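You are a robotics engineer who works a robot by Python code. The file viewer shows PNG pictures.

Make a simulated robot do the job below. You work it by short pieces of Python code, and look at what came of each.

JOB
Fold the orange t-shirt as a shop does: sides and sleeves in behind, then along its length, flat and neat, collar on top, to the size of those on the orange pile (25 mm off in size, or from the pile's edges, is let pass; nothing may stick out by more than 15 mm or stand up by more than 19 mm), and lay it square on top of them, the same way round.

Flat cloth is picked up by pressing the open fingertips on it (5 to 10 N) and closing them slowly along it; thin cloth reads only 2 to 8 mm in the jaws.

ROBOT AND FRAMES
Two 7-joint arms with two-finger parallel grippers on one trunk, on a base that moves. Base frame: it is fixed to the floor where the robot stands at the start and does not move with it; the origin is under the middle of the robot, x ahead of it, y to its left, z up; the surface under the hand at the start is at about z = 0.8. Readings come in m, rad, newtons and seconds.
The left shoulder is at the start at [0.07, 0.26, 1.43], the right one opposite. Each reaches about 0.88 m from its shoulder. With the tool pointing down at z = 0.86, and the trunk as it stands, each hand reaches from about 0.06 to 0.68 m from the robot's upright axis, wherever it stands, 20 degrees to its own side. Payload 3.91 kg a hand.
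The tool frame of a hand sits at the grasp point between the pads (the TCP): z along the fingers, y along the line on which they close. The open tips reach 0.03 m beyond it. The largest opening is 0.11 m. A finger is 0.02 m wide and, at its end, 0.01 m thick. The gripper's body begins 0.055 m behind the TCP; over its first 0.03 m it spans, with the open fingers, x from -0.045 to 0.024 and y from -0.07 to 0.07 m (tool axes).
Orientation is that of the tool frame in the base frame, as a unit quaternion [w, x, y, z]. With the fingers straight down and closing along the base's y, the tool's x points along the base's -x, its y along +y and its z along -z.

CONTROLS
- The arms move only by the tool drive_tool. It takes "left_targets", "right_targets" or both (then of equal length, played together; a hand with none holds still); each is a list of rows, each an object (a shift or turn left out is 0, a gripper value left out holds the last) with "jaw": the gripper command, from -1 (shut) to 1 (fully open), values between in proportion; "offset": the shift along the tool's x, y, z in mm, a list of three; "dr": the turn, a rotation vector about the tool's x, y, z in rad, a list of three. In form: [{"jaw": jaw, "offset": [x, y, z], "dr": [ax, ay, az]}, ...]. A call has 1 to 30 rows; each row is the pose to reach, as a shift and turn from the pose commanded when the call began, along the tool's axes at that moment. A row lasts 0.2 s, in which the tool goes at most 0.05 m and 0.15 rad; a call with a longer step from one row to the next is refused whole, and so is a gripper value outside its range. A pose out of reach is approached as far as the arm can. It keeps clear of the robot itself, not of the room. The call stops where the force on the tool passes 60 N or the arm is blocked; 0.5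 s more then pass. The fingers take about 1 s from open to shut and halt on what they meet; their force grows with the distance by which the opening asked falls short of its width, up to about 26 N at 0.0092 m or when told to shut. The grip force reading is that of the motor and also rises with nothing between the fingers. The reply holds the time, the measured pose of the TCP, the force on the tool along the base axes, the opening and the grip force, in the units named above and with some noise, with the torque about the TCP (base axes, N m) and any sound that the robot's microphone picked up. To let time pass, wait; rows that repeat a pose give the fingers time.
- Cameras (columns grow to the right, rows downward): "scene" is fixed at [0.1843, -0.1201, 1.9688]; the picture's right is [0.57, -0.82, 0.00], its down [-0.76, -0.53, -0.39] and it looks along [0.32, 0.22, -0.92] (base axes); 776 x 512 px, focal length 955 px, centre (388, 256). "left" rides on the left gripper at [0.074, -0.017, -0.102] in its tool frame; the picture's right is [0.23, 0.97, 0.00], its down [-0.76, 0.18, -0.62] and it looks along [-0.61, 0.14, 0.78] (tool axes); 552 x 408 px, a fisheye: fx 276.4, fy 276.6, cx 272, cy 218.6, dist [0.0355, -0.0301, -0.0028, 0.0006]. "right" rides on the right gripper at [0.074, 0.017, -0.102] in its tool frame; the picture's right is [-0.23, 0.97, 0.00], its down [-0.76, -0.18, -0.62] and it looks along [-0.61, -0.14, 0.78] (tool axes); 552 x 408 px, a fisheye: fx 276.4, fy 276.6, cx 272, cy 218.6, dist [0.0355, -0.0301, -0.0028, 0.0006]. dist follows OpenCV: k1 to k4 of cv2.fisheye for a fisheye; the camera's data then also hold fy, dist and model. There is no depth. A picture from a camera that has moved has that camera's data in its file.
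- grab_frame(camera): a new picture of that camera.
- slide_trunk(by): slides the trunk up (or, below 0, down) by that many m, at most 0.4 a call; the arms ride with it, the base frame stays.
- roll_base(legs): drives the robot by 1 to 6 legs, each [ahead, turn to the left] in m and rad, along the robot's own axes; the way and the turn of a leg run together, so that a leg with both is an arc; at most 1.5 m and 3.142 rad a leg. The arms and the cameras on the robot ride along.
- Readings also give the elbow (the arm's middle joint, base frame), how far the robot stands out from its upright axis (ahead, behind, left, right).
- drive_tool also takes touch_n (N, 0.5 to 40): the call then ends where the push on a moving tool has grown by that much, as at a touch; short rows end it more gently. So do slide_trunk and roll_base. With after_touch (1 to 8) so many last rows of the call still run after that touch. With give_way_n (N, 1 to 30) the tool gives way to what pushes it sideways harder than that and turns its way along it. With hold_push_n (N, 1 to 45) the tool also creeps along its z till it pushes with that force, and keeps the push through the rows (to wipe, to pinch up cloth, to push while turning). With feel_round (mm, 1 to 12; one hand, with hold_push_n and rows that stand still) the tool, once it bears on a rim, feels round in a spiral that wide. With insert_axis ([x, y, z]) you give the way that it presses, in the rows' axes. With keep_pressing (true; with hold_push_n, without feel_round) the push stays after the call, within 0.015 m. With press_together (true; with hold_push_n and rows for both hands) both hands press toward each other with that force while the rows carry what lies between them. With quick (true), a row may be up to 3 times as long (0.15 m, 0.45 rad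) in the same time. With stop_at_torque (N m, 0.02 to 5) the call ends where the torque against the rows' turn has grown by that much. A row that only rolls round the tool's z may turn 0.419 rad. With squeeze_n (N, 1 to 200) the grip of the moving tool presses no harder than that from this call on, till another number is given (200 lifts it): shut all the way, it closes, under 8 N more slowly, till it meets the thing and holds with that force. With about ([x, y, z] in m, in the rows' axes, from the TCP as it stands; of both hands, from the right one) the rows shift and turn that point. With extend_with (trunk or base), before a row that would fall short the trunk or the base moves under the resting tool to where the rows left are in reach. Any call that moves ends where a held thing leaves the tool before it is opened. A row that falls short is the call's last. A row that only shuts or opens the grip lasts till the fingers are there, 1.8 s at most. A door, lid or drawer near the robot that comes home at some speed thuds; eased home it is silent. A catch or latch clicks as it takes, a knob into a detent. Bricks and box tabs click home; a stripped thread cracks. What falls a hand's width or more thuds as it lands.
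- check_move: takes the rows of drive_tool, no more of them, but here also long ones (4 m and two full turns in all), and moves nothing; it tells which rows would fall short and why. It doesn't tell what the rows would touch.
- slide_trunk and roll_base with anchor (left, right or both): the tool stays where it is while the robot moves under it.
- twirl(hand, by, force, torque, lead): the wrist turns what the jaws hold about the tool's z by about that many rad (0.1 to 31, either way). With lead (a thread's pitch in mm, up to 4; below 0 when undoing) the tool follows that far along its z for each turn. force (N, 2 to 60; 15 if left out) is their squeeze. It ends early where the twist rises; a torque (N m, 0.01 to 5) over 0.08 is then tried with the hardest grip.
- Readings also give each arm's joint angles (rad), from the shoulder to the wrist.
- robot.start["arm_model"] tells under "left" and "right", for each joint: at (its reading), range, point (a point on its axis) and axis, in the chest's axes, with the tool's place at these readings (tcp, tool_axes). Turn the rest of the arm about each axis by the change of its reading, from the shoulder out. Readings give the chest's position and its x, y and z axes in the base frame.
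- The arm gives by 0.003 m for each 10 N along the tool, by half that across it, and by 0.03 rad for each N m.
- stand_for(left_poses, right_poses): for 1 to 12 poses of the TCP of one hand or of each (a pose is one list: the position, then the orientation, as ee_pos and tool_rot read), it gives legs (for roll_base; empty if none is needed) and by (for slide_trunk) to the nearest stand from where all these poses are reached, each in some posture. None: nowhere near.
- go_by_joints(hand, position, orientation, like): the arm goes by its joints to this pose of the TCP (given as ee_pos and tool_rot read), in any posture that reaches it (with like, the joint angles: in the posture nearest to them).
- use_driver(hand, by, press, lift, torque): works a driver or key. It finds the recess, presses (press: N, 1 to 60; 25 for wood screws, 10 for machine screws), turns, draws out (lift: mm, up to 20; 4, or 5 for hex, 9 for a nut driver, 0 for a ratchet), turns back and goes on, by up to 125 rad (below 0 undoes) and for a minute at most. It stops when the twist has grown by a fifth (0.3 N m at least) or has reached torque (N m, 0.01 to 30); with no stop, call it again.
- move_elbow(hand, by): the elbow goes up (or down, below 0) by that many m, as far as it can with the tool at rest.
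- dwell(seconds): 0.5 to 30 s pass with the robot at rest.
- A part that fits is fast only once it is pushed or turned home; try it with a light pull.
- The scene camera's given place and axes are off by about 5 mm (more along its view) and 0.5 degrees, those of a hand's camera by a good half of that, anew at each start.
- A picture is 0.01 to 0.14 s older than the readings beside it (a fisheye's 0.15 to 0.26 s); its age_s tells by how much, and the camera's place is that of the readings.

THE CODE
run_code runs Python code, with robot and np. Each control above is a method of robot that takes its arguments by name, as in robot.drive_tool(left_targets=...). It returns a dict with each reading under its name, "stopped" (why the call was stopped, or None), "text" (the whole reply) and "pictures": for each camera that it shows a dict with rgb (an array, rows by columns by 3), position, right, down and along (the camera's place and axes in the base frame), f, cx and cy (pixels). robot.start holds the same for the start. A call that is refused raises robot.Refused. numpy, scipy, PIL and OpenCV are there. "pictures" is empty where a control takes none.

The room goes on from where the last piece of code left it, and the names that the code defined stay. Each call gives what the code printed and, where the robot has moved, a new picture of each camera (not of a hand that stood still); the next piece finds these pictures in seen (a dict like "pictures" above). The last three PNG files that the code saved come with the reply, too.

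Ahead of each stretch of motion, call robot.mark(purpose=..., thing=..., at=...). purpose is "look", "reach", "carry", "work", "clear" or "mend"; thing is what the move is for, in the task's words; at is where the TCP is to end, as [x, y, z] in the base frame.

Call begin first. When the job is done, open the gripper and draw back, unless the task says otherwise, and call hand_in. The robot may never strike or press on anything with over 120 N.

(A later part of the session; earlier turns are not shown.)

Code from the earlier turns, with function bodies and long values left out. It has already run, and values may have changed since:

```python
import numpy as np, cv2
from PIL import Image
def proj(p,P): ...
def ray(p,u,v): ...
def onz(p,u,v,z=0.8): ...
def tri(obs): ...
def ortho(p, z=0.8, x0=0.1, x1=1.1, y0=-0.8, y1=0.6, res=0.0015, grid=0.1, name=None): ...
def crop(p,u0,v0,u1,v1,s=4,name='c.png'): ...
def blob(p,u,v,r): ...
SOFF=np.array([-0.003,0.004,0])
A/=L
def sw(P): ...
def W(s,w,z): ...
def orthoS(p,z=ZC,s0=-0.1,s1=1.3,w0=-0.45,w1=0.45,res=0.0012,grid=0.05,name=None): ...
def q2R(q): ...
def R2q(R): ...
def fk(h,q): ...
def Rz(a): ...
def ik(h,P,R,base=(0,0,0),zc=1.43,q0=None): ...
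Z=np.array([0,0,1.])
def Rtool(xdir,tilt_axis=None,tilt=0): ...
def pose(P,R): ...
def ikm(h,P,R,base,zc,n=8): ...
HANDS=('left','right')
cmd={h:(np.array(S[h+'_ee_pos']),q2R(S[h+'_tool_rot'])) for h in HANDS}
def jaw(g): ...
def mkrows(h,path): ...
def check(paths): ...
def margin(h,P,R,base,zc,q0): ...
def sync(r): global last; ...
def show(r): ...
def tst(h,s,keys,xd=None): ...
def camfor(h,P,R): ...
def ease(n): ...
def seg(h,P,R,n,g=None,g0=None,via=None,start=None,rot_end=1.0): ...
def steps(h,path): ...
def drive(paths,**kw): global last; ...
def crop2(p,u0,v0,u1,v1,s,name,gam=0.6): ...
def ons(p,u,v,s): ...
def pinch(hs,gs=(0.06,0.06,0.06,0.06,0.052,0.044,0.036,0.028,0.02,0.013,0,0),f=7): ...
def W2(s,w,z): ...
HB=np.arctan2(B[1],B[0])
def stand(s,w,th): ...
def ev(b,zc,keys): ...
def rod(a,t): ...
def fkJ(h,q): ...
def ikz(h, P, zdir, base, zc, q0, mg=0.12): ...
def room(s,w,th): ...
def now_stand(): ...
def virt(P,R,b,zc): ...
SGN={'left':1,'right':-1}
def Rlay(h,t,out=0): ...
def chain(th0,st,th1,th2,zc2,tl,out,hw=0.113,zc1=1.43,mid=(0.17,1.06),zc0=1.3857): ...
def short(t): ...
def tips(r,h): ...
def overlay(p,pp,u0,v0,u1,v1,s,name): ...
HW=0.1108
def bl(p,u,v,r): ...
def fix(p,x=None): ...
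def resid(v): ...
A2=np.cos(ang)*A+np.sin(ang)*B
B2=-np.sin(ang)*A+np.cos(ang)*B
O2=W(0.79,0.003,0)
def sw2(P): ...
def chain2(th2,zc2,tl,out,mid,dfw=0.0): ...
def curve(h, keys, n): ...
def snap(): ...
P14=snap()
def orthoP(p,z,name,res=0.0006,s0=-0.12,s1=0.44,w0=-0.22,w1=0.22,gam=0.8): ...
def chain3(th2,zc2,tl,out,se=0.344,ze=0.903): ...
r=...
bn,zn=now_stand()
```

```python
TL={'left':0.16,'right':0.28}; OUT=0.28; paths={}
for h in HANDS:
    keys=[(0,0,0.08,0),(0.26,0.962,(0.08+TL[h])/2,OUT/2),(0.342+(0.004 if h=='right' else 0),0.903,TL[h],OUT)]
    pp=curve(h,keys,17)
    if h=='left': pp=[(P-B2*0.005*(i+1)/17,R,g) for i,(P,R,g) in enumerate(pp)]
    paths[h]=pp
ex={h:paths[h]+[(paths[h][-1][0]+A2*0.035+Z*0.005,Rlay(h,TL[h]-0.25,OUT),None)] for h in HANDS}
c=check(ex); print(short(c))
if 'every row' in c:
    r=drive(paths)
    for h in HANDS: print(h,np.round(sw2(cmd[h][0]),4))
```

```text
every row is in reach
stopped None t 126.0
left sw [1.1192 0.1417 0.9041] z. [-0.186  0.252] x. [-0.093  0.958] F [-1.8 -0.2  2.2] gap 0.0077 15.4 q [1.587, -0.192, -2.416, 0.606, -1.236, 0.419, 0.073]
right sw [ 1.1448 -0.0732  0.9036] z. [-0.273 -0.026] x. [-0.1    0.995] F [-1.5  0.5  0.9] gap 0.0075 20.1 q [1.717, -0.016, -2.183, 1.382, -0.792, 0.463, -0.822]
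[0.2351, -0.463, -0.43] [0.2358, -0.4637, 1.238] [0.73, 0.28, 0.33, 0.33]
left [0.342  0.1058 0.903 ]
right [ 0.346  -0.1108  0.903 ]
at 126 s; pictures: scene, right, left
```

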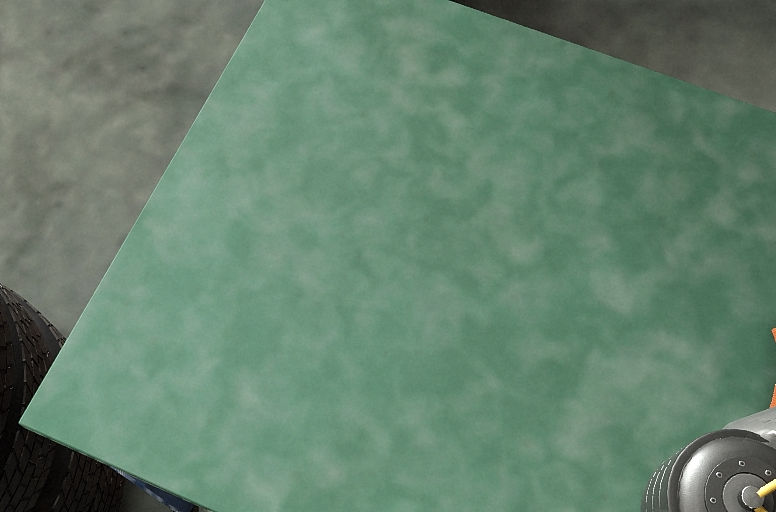

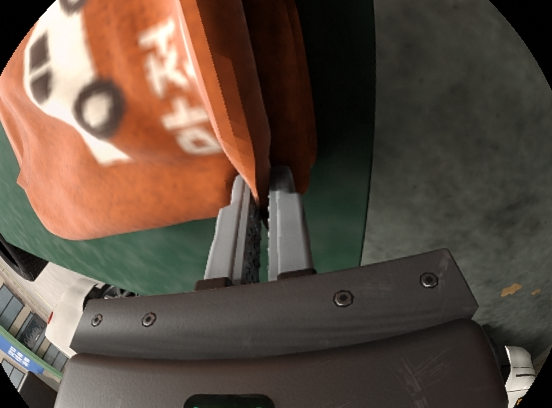

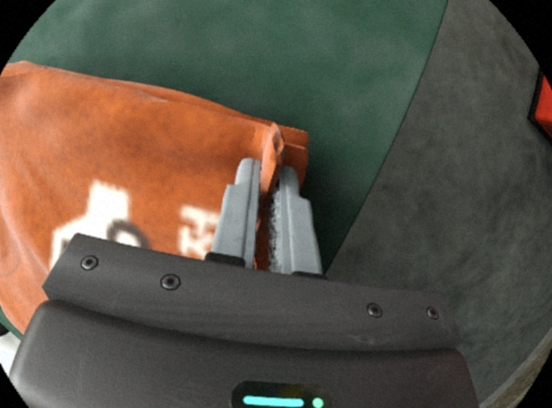

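```python
P15=snap()
orthoP(P15['left'],0.872,'c1.png'); orthoP(P15['right'],0.872,'c2.png'); crop2(P15['scene'],696,290,776,440,6,'c3.png',1)
for n,p,u,v,z in [('pile corner far',P15['left'],309,133,0.845),('pile edge',P15['right'],316,150,0.845),('pile edge',P15['right'],300,20,0.845),('collar tip',P15['right'],17,182,0.862)]: print(n,np.round(sw2(onz(fix(p),u,v,z)),3))
```

```text
pile corner far [0.354 0.141 0.845]
pile edge [ 0.362 -0.107  0.845]
pile edge [ 0.367 -0.032  0.845]
collar tip [-0.035 -0.079  0.862]
at 126 s; pictures: c1.png, c2.png, c3.png
```

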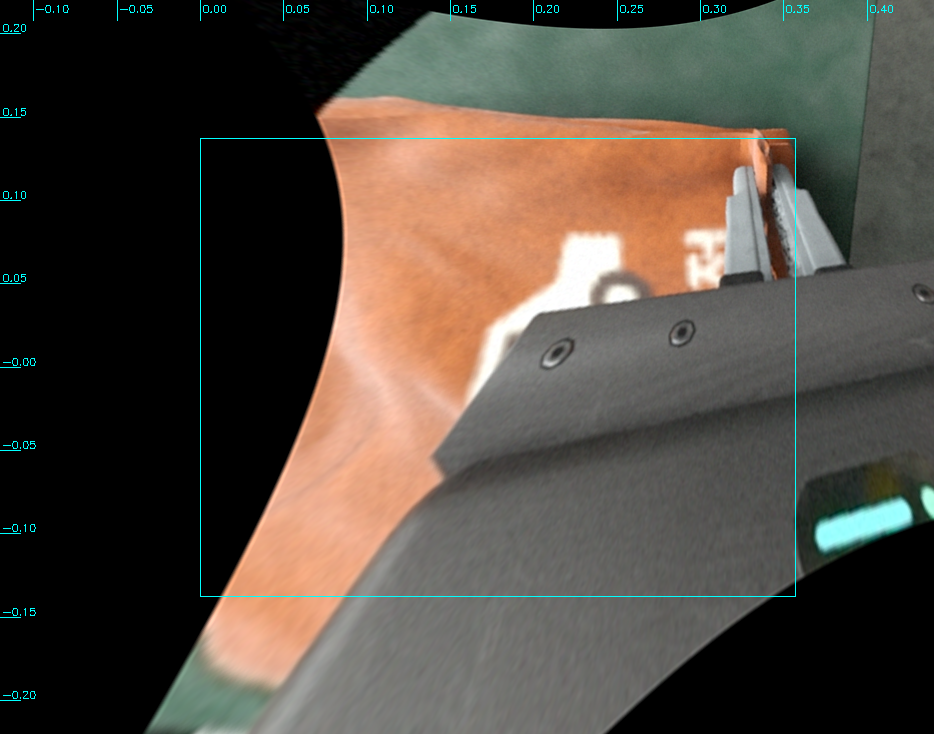

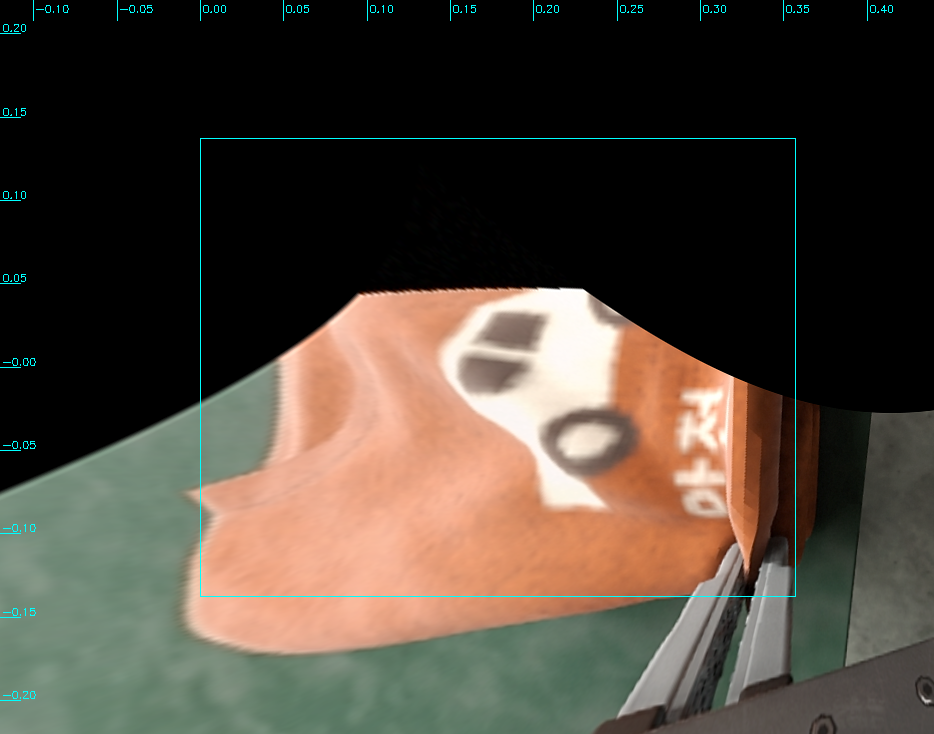

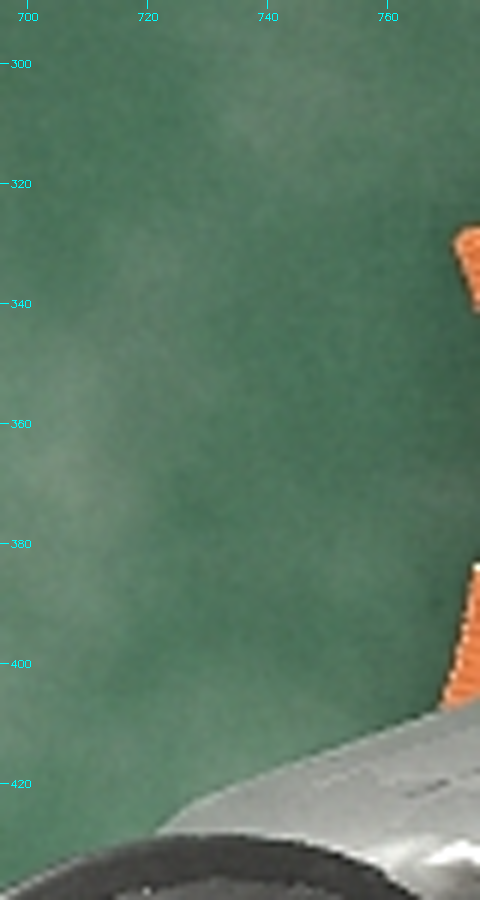

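```python
robot.mark(purpose='clear',thing='orange t-shirt on the pile',at=[float(x) for x in W2(0.30,-0.11,1.08)])
paths={}
for h in HANDS:
    P,R=cmd[h]; T=lambda d:Rlay(h,TL[h]-d,OUT)
    paths[h]=[(P+A2*0.003+Z*0.004,T(0.02),0.018),(P+A2*0.011+Z*0.008,T(0.08),0.03),(P+A2*0.021+Z*0.009,T(0.15),0.03),(P+A2*0.031+Z*0.011,T(0.21),0.03),(P+A2*0.037+Z*0.02,T(0.25),0.03),(P+A2*0.036+Z*0.04,T(0.25),0.035)]
    st=(paths[h][-1][0],paths[h][-1][1])
    T2=W2(0.24,0.09,1.10) if h=='left' else W2(0.30,-0.15,1.10)
    paths[h]+=seg(h,T2,Rlay(h,0.1,0.1),10,g=0.06,g0=0.035,start=st,via=st[0]+Z*0.10-A2*0.01)
c=check(paths); print(short(c),steps('left',paths['left']))
if 'every row' in c: r=drive(paths)
```

```text
every row is in reach (np.float64(0.032), 0.07)
stopped None t 130.5
left sw [1.0207 0.1166 1.1001] z. [-0.113  0.09 ] x. [-0.102  0.99 ] F [ 0.1 -0.1 -0.2] gap 0.0602 0.0 q [2.115, 0.225, -2.234, 1.414, -1.279, 0.534, 0.251]
right sw [ 1.1038 -0.1162  1.1003] z. [-0.097 -0.008] x. [-0.097  0.995] F [ 0.1  0.1 -0.1] gap 0.0595 0.1 q [2.107, 0.012, -1.899, 1.717, -1.08, 0.534, -0.559]
[0.2351, -0.463, -0.43] [0.2364, -0.4646, 1.2381] [0.66, 0.28, 0.4, 0.32]
at 131 s; pictures: scene, right, left
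```

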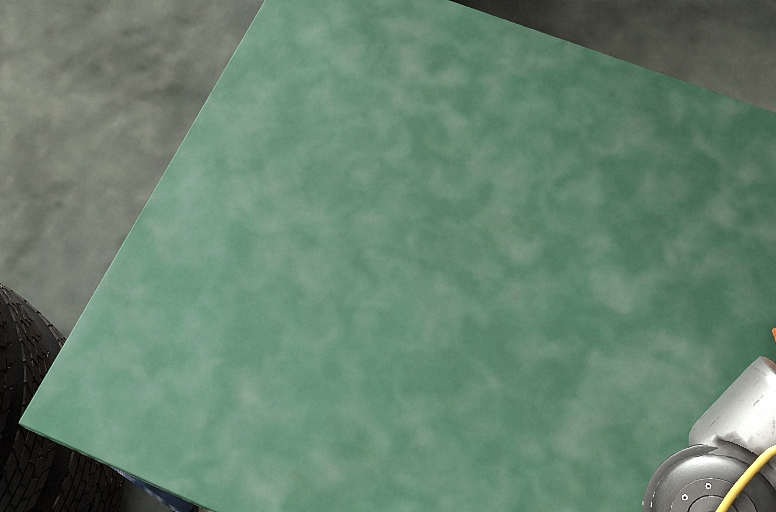

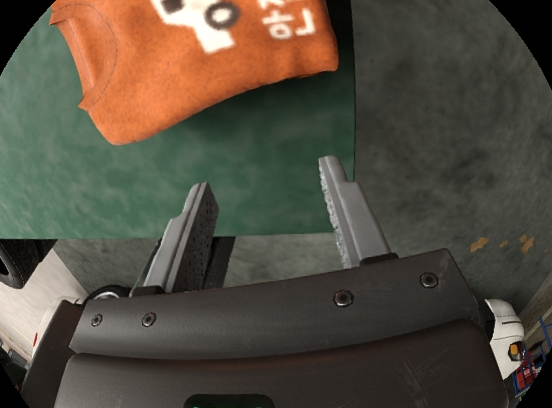

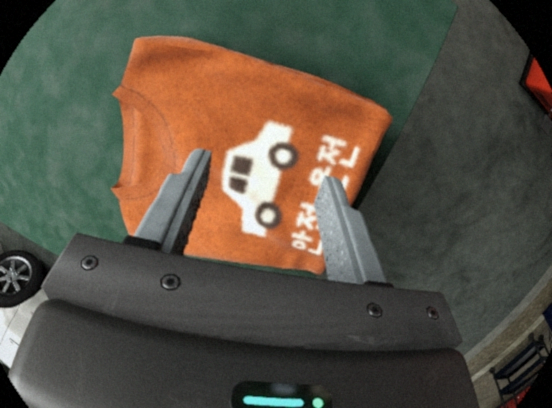

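```python
P16=snap()
orthoP(P16['left'],0.877,'c1.png'); orthoP(P16['right'],0.877,'c2.png')
pl=fix(P16['left']); pr=fix(P16['right'])
for n,a,b in [('wheelN',blob(pl,268,215,5),blob(pr,222,15,7)),('colN',(111,189),(78,106)),('colF',(112,92),(49,21))]:
    X,e=tri([(pl,*a),(pr,*b)]); print(n,np.round(sw2(X),4),e)
print(sw2(pl['position']),sw2(pr['position']))
a=cv2.resize(P16['left']['rgb'][20:290,90:410],None,fx=3,fy=3,interpolation=cv2.INTER_CUBIC); b=cv2.resize(P16['right']['rgb'][0:160,35:355],None,fx=3,fy=3,interpolation=cv2.INTER_CUBIC)
Image.fromarray(np.vstack([a,b])).save('c3.png')
```

```text
wheelN [ 0.2548 -0.0406  0.8904] [array([ 0.2, -0.1]), array([-0.2,  0.1])]
colN [ 0.005  -0.0736  0.8749] [array([ 0.1, -0.1]), array([-0.1,  0.1])]
colF [0.0043 0.0791 0.8728] [array([ 0.5, -0.2]), array([-0.4,  0.3])]
[0.23709417 0.15423693 1.20991876] [ 0.3314374  -0.07385162  1.19863106]
at 131 s; pictures: c1.png, c2.png, c3.png
```

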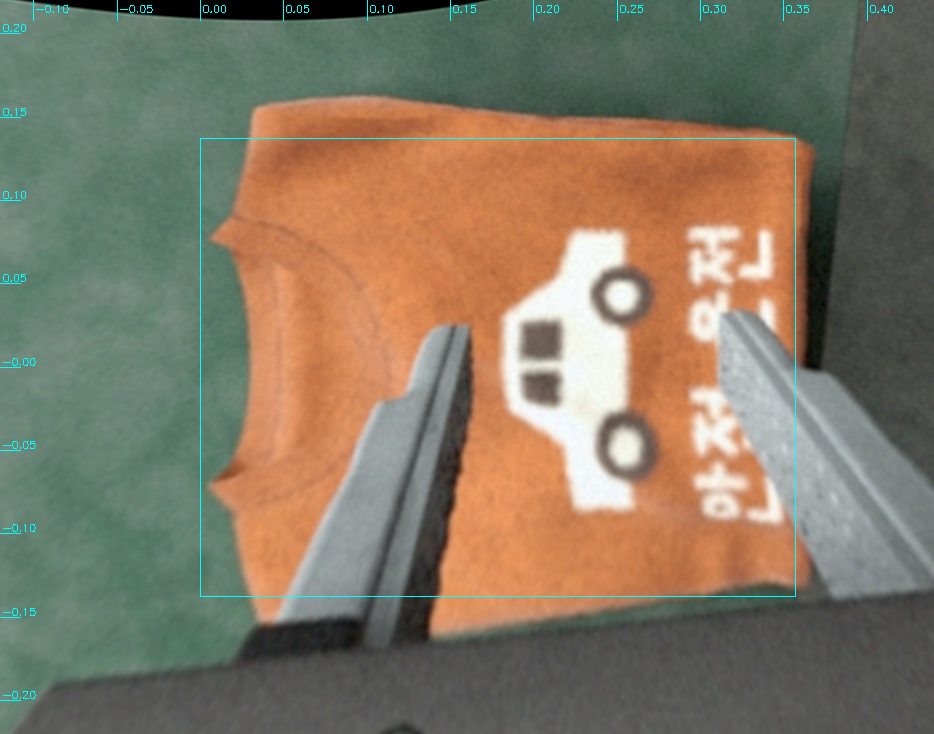

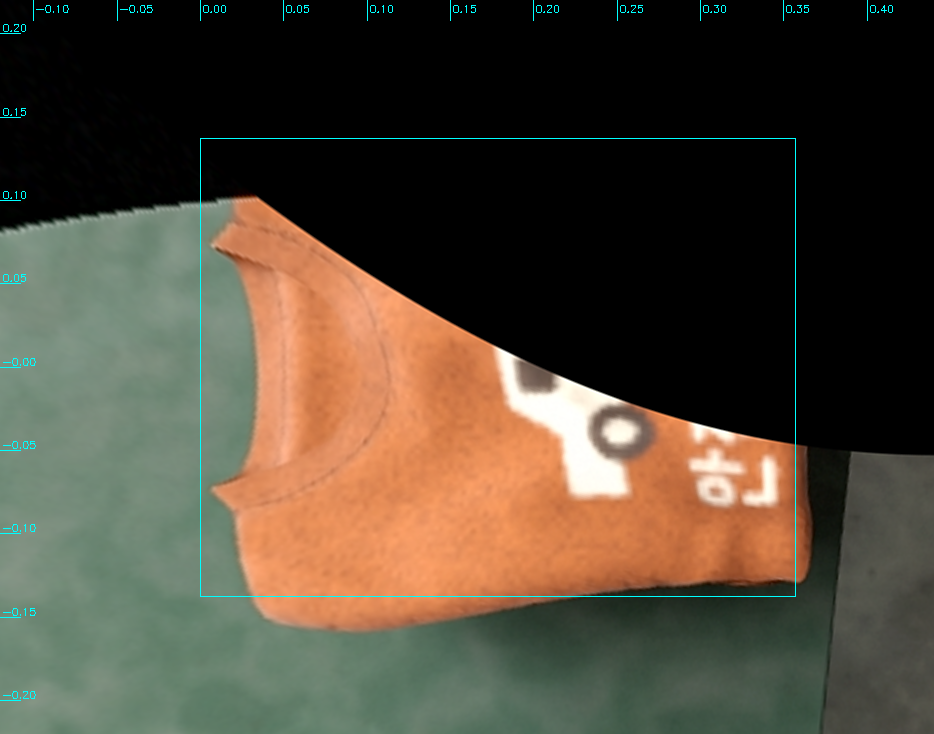

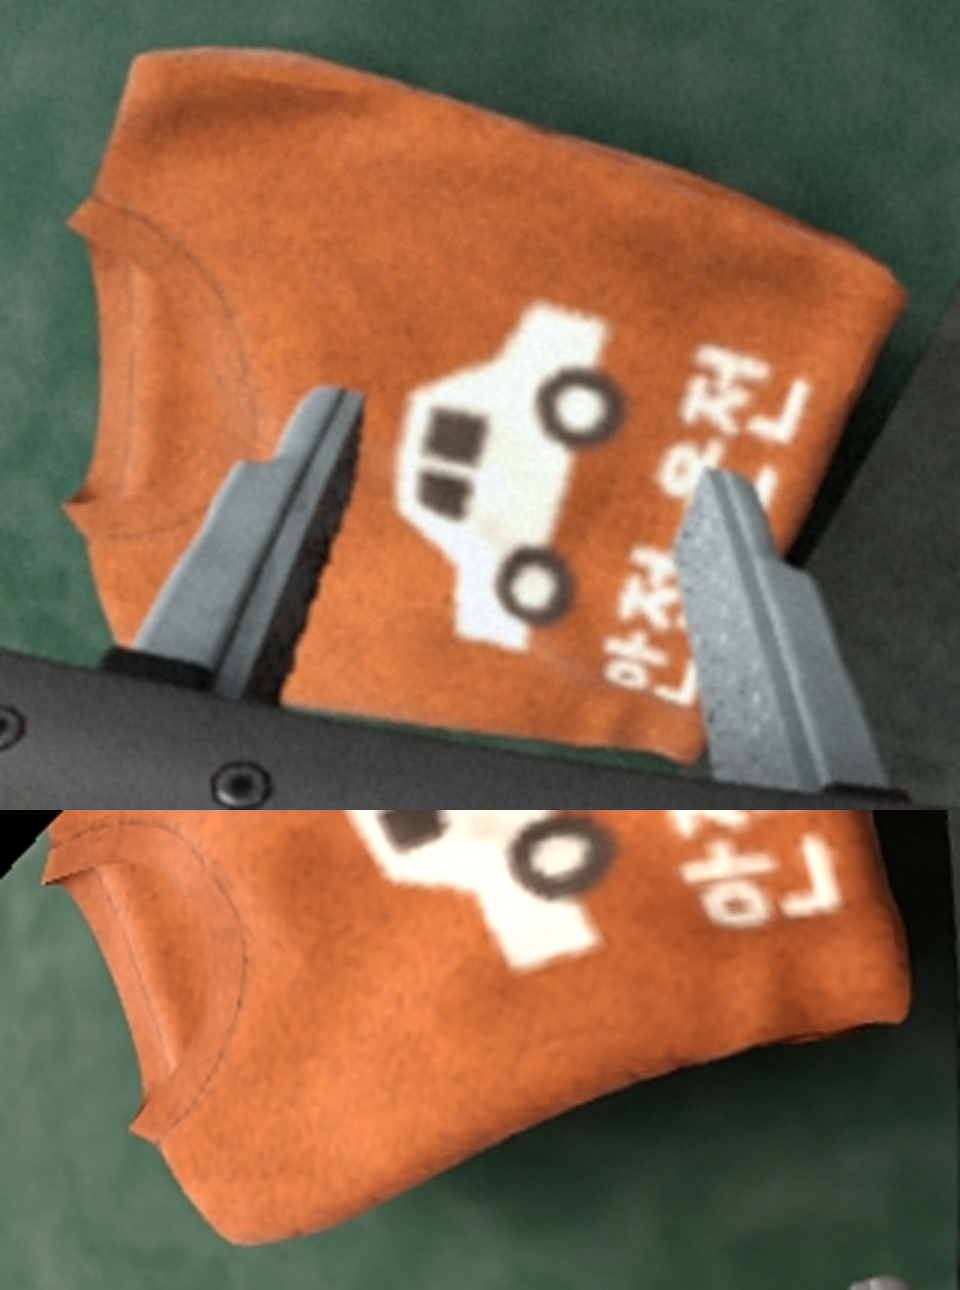

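```python
Rlook=Rtool(-A2,B2,-0.65); print(Rlook[:,2]@A2)
for w in (0.0,0.05):
    T=W2(-0.06,w,0.93)
    pp=seg('left',T,Rlook,20,g=0.11,g0=0.06,via=W2(0.0,0.06,1.08)); print(steps('left',pp),short(check({'left':pp})), np.round(sw2(camfor('left',T,Rlook)['position']),3))
```

```text
0.6051864057360397
(np.float64(0.028), 0.116) every row is in reach [-0.181 -0.017  0.966]
(np.float64(0.028), 0.116) every row is in reach [-0.181  0.033  0.966]
at 131 s; pictures: scene
```

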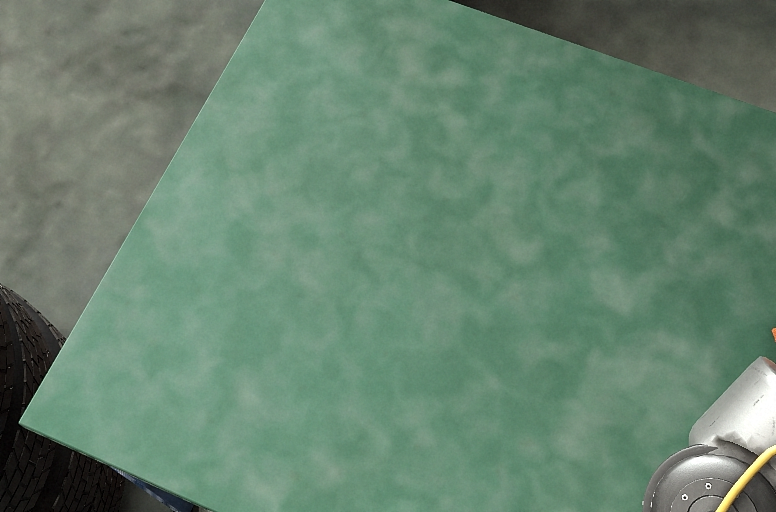

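```python
for tl in (1.0,0.9,0.8,0.65):
    Rlook=Rtool(-A2,B2,-tl); T=W2(-0.055,0.02,0.925)
    pp=seg('left',T,Rlook,22,g=0.11,g0=0.06,via=W2(0.0,0.06,1.08)); c=check({'left':pp}); print(tl,steps('left',pp),short(c), np.round(sw2(camfor('left',T,Rlook)['position']),3))
    if 'every row' in c: break
if 'every row' in c:
    robot.mark(purpose='look',thing='orange t-shirt, layers at the collar end',at=[float(x) for x in T])
    r=drive({'left':pp})
```

```text
1.0 (np.float64(0.026), 0.114) every row is in reach [-0.181  0.003  0.918]
stopped None t 135.2
left sw [0.7329 0.0171 0.9248] z. [0.834 0.079] x. [-0.544 -0.054] F [ 1.3 -0.2 -1. ] gap 0.108 0.0 q [1.443, 1.726, -2.255, 2.232, -0.03, 0.124, 0.932]
right sw [ 1.1036 -0.1161  1.1   ] z. [-0.097 -0.008] x. [-0.097  0.995] F [-0.3  0.2 -0.1] gap 0.0595 0.1 q [2.105, 0.012, -1.901, 1.717, -1.079, 0.532, -0.559]
[0.2351, -0.463, -0.43] [0.2363, -0.4643, 1.239] [0.56, 0.28, 0.71, 0.32]
at 135 s; pictures: scene, left
```

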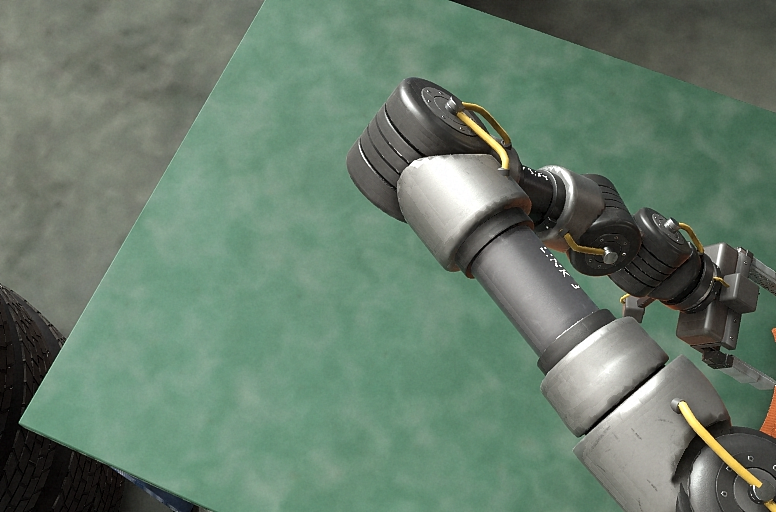

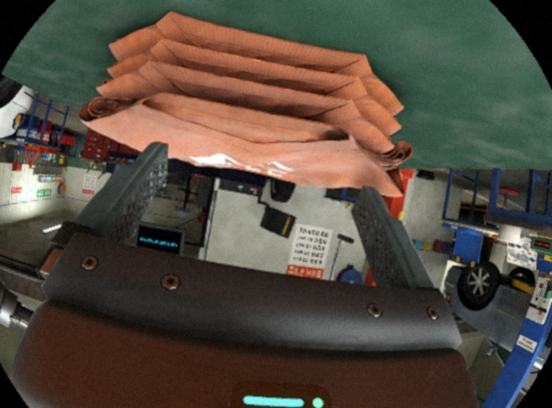

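```python
def avg(cam,n=6):
    ps=[robot.grab_frame(camera=cam)['pictures'][cam] for i in range(n)]
    p=dict(ps[-1]); p['rgb']=np.mean([q['rgb'].astype(float) for q in ps],0).round().astype(np.uint8); p['name']=cam
    p['position']=np.mean([q['position'] for q in ps],0); return p
def front(p,s,name,w0=-0.2,w1=0.2,z0=0.79,z1=0.93,res=0.0003,gam=0.7):
    p=fix(p); ws=np.arange(w1,w0,-res); zs=np.arange(z1,z0,-res); Zg,Wg=np.meshgrid(zs,ws,indexing='ij')
    P=O2+s*A2+Wg[...,None]*B2+Zg[...,None]*Z
    uv=proj(p,P).astype(np.float32); im=cv2.remap((255*(p['rgb']/255.)**gam).astype(np.uint8),uv[...,0],uv[...,1],cv2.INTER_CUBIC)
    for w in np.arange(np.ceil(w0/0.02-1e-6)*0.02,w1,0.02):
        c=int((w1-w)/res); cv2.line(im,(c,0),(c,10),(0,255,255),1); cv2.putText(im,'%.2f'%w,(c-14,22),0,0.35,(0,255,255),1)
    for z in np.arange(z0+0.01,z1,0.01):
        c=int((z1-z)/res); cv2.line(im,(0,c),(10,c),(0,255,255),1); cv2.putText(im,'%.2f'%z,(12,c+4),0,0.35,(0,255,255),1)
    Image.fromarray(im).save(name); return im
V1=avg('left')
front(V1,0.035,'c1.png'); front(V1,0.035,'c2.png',0.06,0.19,0.82,0.92,0.00013); front(V1,0.035,'c3.png',-0.19,-0.06,0.82,0.92,0.00013);
```

```text
at 135 s; pictures: c1.png, c2.png, c3.png
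```

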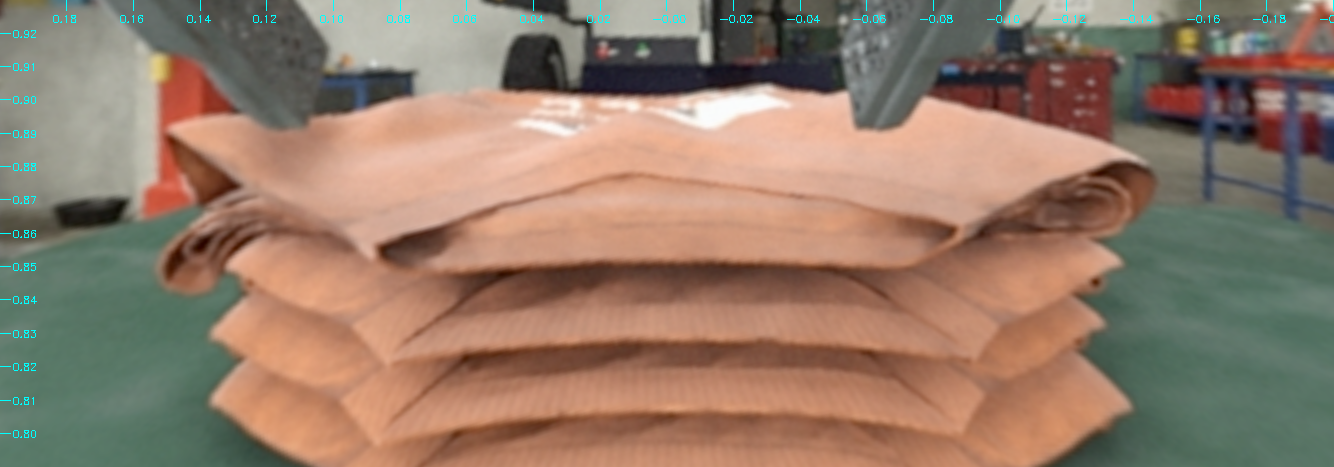

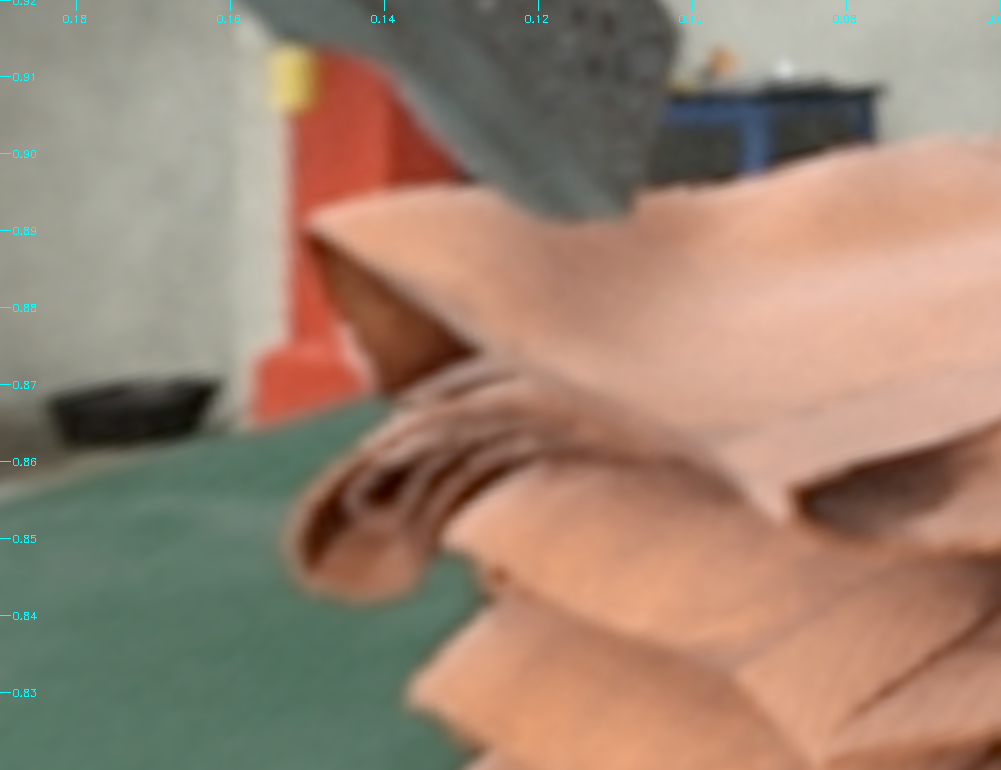

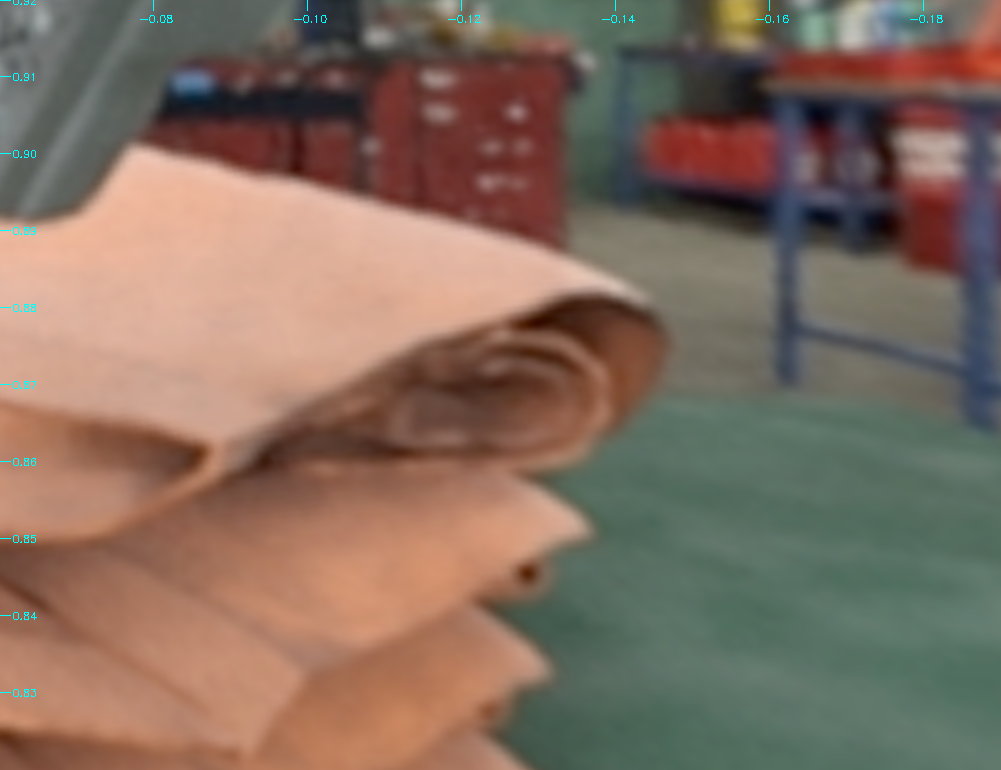

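```python
bn,zn=now_stand(); b3=(bn[0],bn[1],HB-np.radians(16)); Rp=Rtool(B2)
SP=0.10; ps={}
for h in HANDS:
    ps[h]=[virt(*cmd[h],b3,zn)] if h=='left' else []
    ps[h]+=[virt(W2(SP,SGN[h]*w,z),Rp,b3,zn) for w,z in ((0.19,0.97),(0.185,0.872),(0.125,0.895),(0.19,1.0))]
    if h=='right': ps[h]=[(cmd[h][0],cmd[h][1],None)]+ps[h]
c=check(ps); print(short(c))
if 'every row' in c:
    robot.mark(purpose='mend',thing='orange t-shirt, square the sides at the shoulders',at=[float(x) for x in W2(SP,-0.18,0.89)])
    r=robot.roll_base(legs=[[0,float(b3[2]-bn[2])]],anchor='left'); sync(r); show(r)
    bn,zn=now_stand(); print(sw(np.array([bn[0],bn[1],zn])),np.degrees(HB-bn[2]))
    paths={'left':seg('left',W2(SP,0.19,0.93),Rp,18,g=0.085,g0=0.108,via=W2(-0.06,0.17,1.04)),
           'right':seg('right',W2(SP,-0.19,0.93),Rp,18,g=0.085,g0=0.06,via=W2(0.12,-0.19,1.06))}
    c=check(paths); print(short(c),[steps(h,paths[h]) for h in HANDS])
    if 'every row' in c: r=drive(paths)
```

```text
every row is in reach
stopped None t 139.2
left sw [0.731  0.0174 0.925 ] z. [0.838 0.085] x. [-0.537 -0.053] F [ 1.1  0.5 -1.2] gap 0.108 0.0 q [1.482, 1.134, -2.152, 2.054, -0.066, 0.11, 1.1]
right sw [ 0.9484 -0.0444  1.1001] z. [-0.085 -0.043] x. [-0.46   0.888] F [-0.3 -0.3 -0.1] gap 0.0595 0.0 q [2.105, 0.014, -1.895, 1.717, -1.086, 0.536, -0.565]
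[0.233, -0.4643, -0.061] [0.2361, -0.464, 1.2379] [0.56, 0.28, 0.67, 0.32]
[ 0.83397021 -0.49118483  1.2379    ] 15.743657260849295
every row is in reach [(np.float64(0.023), 0.134), (np.float64(0.018), 0.029)]
stopped None t 143.7
left sw [0.8712 0.2022 0.9298] z. [-0.004  0.   ] x. [-0.099  0.995] F [ 0.   0.2 -0.5] gap 0.086 0.1 q [1.663, -0.019, -2.278, 0.738, -1.122, 0.571, -0.34]
right sw [ 0.9086 -0.1761  0.9304] z. [ 0.004 -0.002] x. [-0.097  0.995] F [0.  0.  0.3] gap 0.0855 0.0 q [1.789, -0.183, -1.963, 2.103, -1.093, -0.023, 0.297]
[0.233, -0.4643, -0.063] [0.2361, -0.4644, 1.2384] [0.77, 0.28, 0.33, 0.33]
at 144 s; pictures: scene, right, left
```

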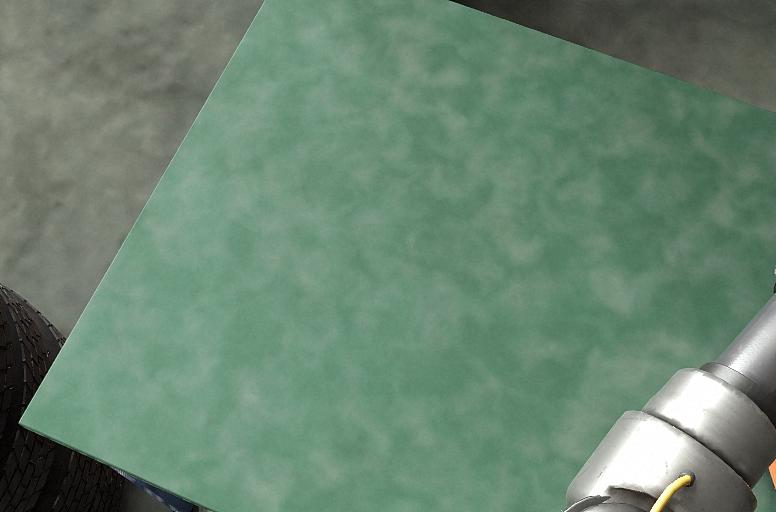

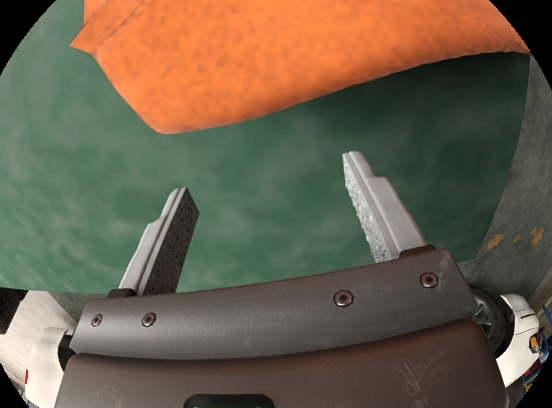

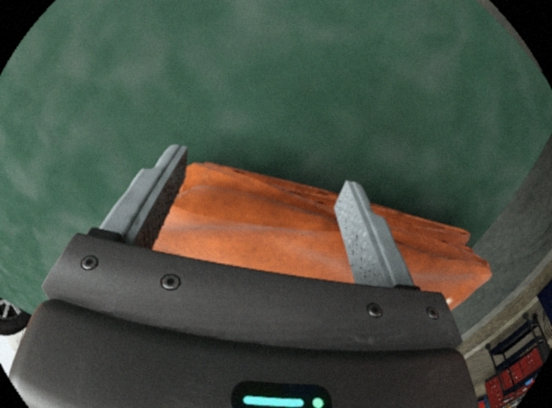

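```python
def side(p,w,name,s0=-0.02,s1=0.39,z0=0.79,z1=0.93,res=0.0003,gam=0.7):
    p=fix(p); ss=np.arange(s0,s1,res); zs=np.arange(z1,z0,-res); Zg,Sg=np.meshgrid(zs,ss,indexing='ij')
    P=O2+Sg[...,None]*A2+w*B2+Zg[...,None]*Z
    uv=proj(p,P).astype(np.float32); im=cv2.remap((255*(p['rgb']/255.)**gam).astype(np.uint8),uv[...,0],uv[...,1],cv2.INTER_CUBIC)
    for s in np.arange(0,s1,0.02):
        c=int((s-s0)/res); cv2.line(im,(c,0),(c,10),(0,255,255),1); cv2.putText(im,'%.2f'%s,(c-14,22),0,0.35,(0,255,255),1)
    for z in np.arange(z0+0.01,z1,0.01):
        c=int((z1-z)/res); cv2.line(im,(0,c),(10,c),(0,255,255),1); cv2.putText(im,'%.2f'%z,(12,c+4),0,0.35,(0,255,255),1)
    Image.fromarray(im).save(name); return im
V2=avg('left'); V2r=avg('right',3)
side(V2,0.155,'c1.png',gam=1.0); orthoP(V2r,0.875,'c2.png')
print(sw2(fix(V2)['position']),sw2(fix(V2r)['position']))
```

```text
[0.08692118 0.26493293 1.03183672] [ 0.1215345  -0.11345345  1.03097545]
at 144 s; pictures: c1.png, c2.png
```

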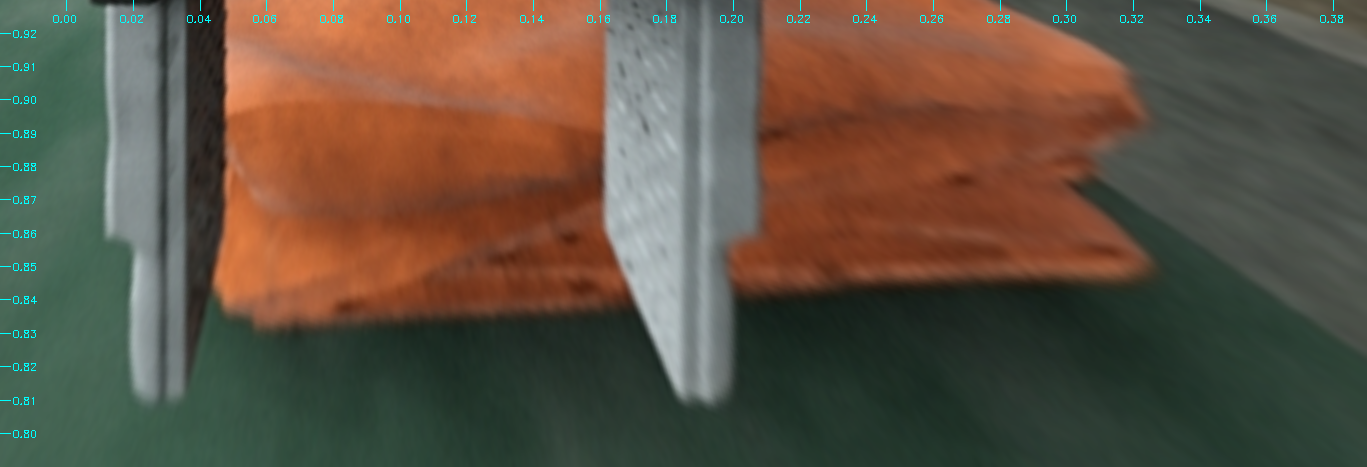

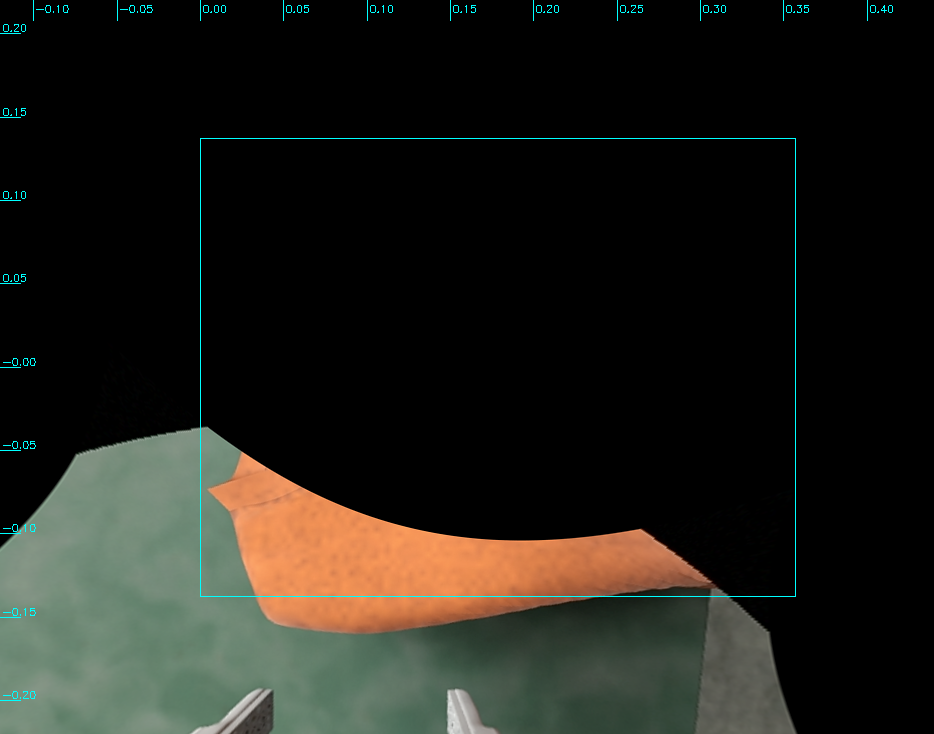

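```python
SP=0.111
K={'left':[(0.184,0.90),(0.180,0.876),(0.177,0.869),(0.171,0.870),(0.165,0.875),(0.160,0.883),(0.155,0.890),(0.150,0.894),(0.145,0.895),(0.140,0.895),(0.136,0.895),(0.134,0.895)],
   'right':[(0.185,0.905),(0.180,0.888),(0.177,0.882),(0.171,0.882),(0.165,0.884),(0.160,0.888),(0.155,0.892),(0.150,0.894),(0.145,0.895),(0.140,0.895),(0.136,0.895),(0.134,0.895)]}
paths={h:[(W2(SP,SGN[h]*w,z),Rp,None) for w,z in K[h]] for h in HANDS}
c=check(paths); print(short(c))
if 'every row' in c:
    r=drive(paths); V3=avg('left',4); V3r=avg('right',2); side(V3,0.125,'c1.png',gam=1.0); orthoP(V3r,0.885,'c2.png')
```

```text
every row is in reach
stopped None t 146.4
left sw [0.8872 0.148  0.8952] z. [-0.002  0.004] x. [-0.101  0.995] F [-0.   0.7  0.2] gap 0.085 0.0 q [1.634, 0.065, -2.121, 1.047, -1.117, 0.312, -0.155]
right sw [ 0.9139 -0.1195  0.8949] z. [ 0.004 -0.002] x. [-0.097  0.995] F [ 0.  -0.7  0.2] gap 0.0855 0.1 q [1.717, -0.168, -2.051, 1.873, -1.049, 0.0, 0.063]
[0.233, -0.4643, -0.063] [0.2362, -0.4643, 1.2388] [0.72, 0.28, 0.34, 0.33]
at 147 s; pictures: scene, right, left, c1.png, c2.png
```

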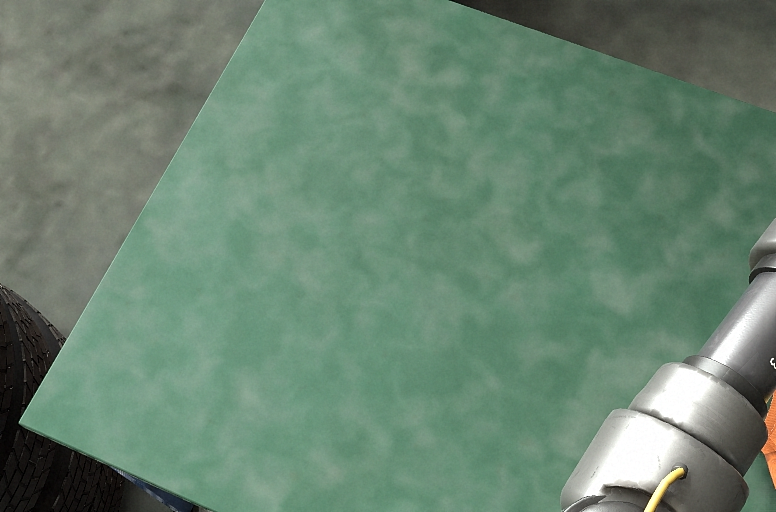

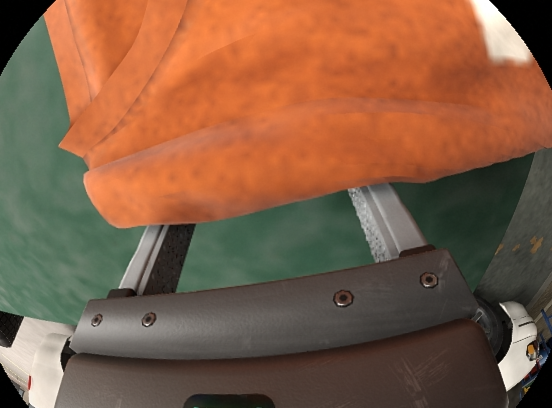

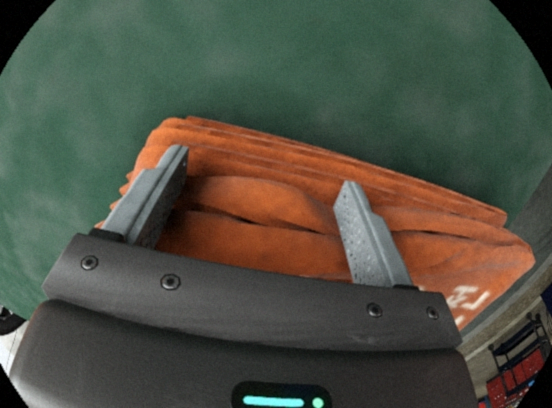

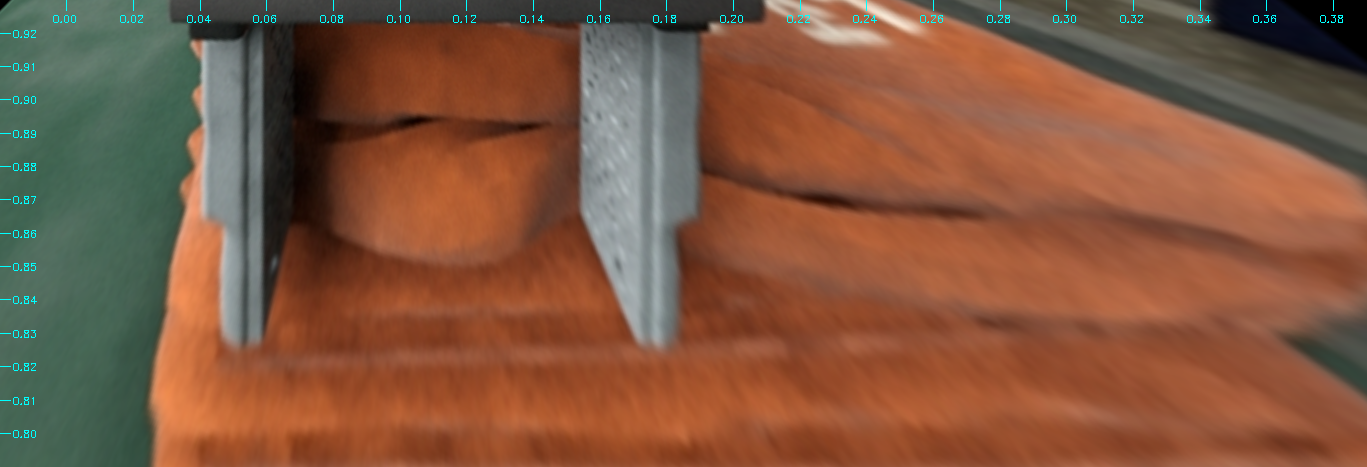

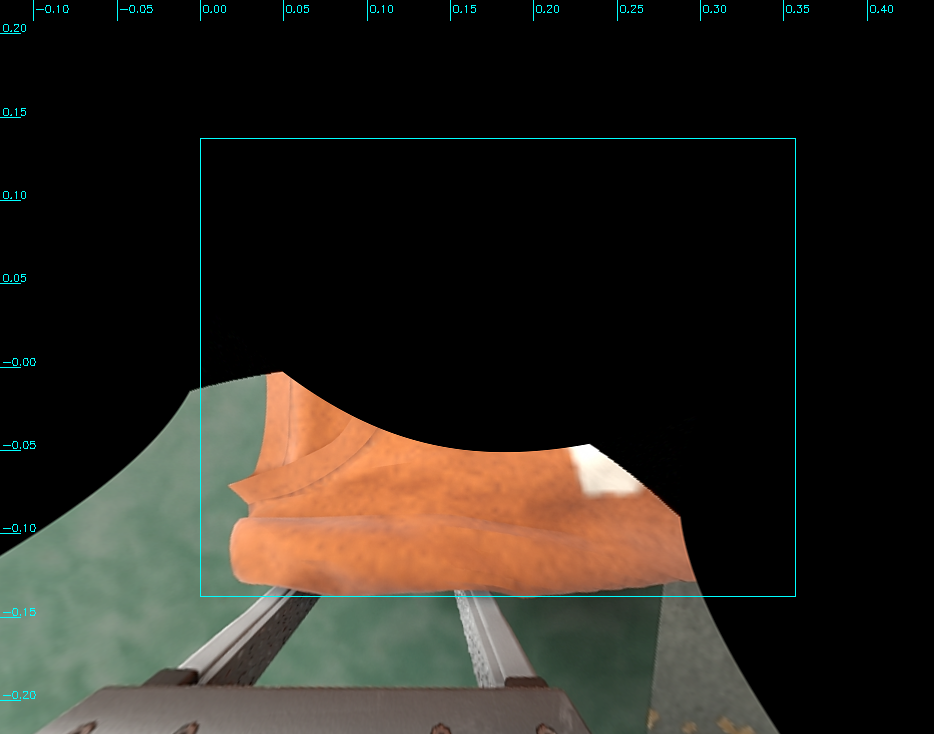

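```python
KK=[(0.139,0.894),(0.148,0.893),(0.158,0.892),(0.170,0.893),(0.181,0.902),(0.187,0.918),(0.19,0.93)]
paths={h:[(W2(SP,SGN[h]*w,z),Rp,None) for w,z in KK] for h in HANDS}
r=drive(paths); V4=avg('left',4); V4r=avg('right',2); side(V4,0.155,'c1.png',gam=1.0); orthoP(V4r,0.875,'c2.png')
```

```text
stopped None t 148.8
left sw [0.8821 0.2032 0.9299] z. [-0.002  0.002] x. [-0.101  0.995] F [-0.1  0.1  0. ] gap 0.085 0.1 q [1.646, -0.063, -2.293, 0.661, -1.134, 0.602, -0.363]
right sw [ 0.9195 -0.1751  0.9303] z. [ 0.004 -0.002] x. [-0.095  0.996] F [-0.  -0.1 -0.3] gap 0.0855 0.0 q [1.794, -0.159, -1.979, 2.122, -1.082, -0.031, 0.286]
[0.233, -0.4643, -0.063] [0.2363, -0.4642, 1.2389] [0.77, 0.28, 0.32, 0.32]
at 149 s; pictures: scene, right, left, c1.png, c2.png
```

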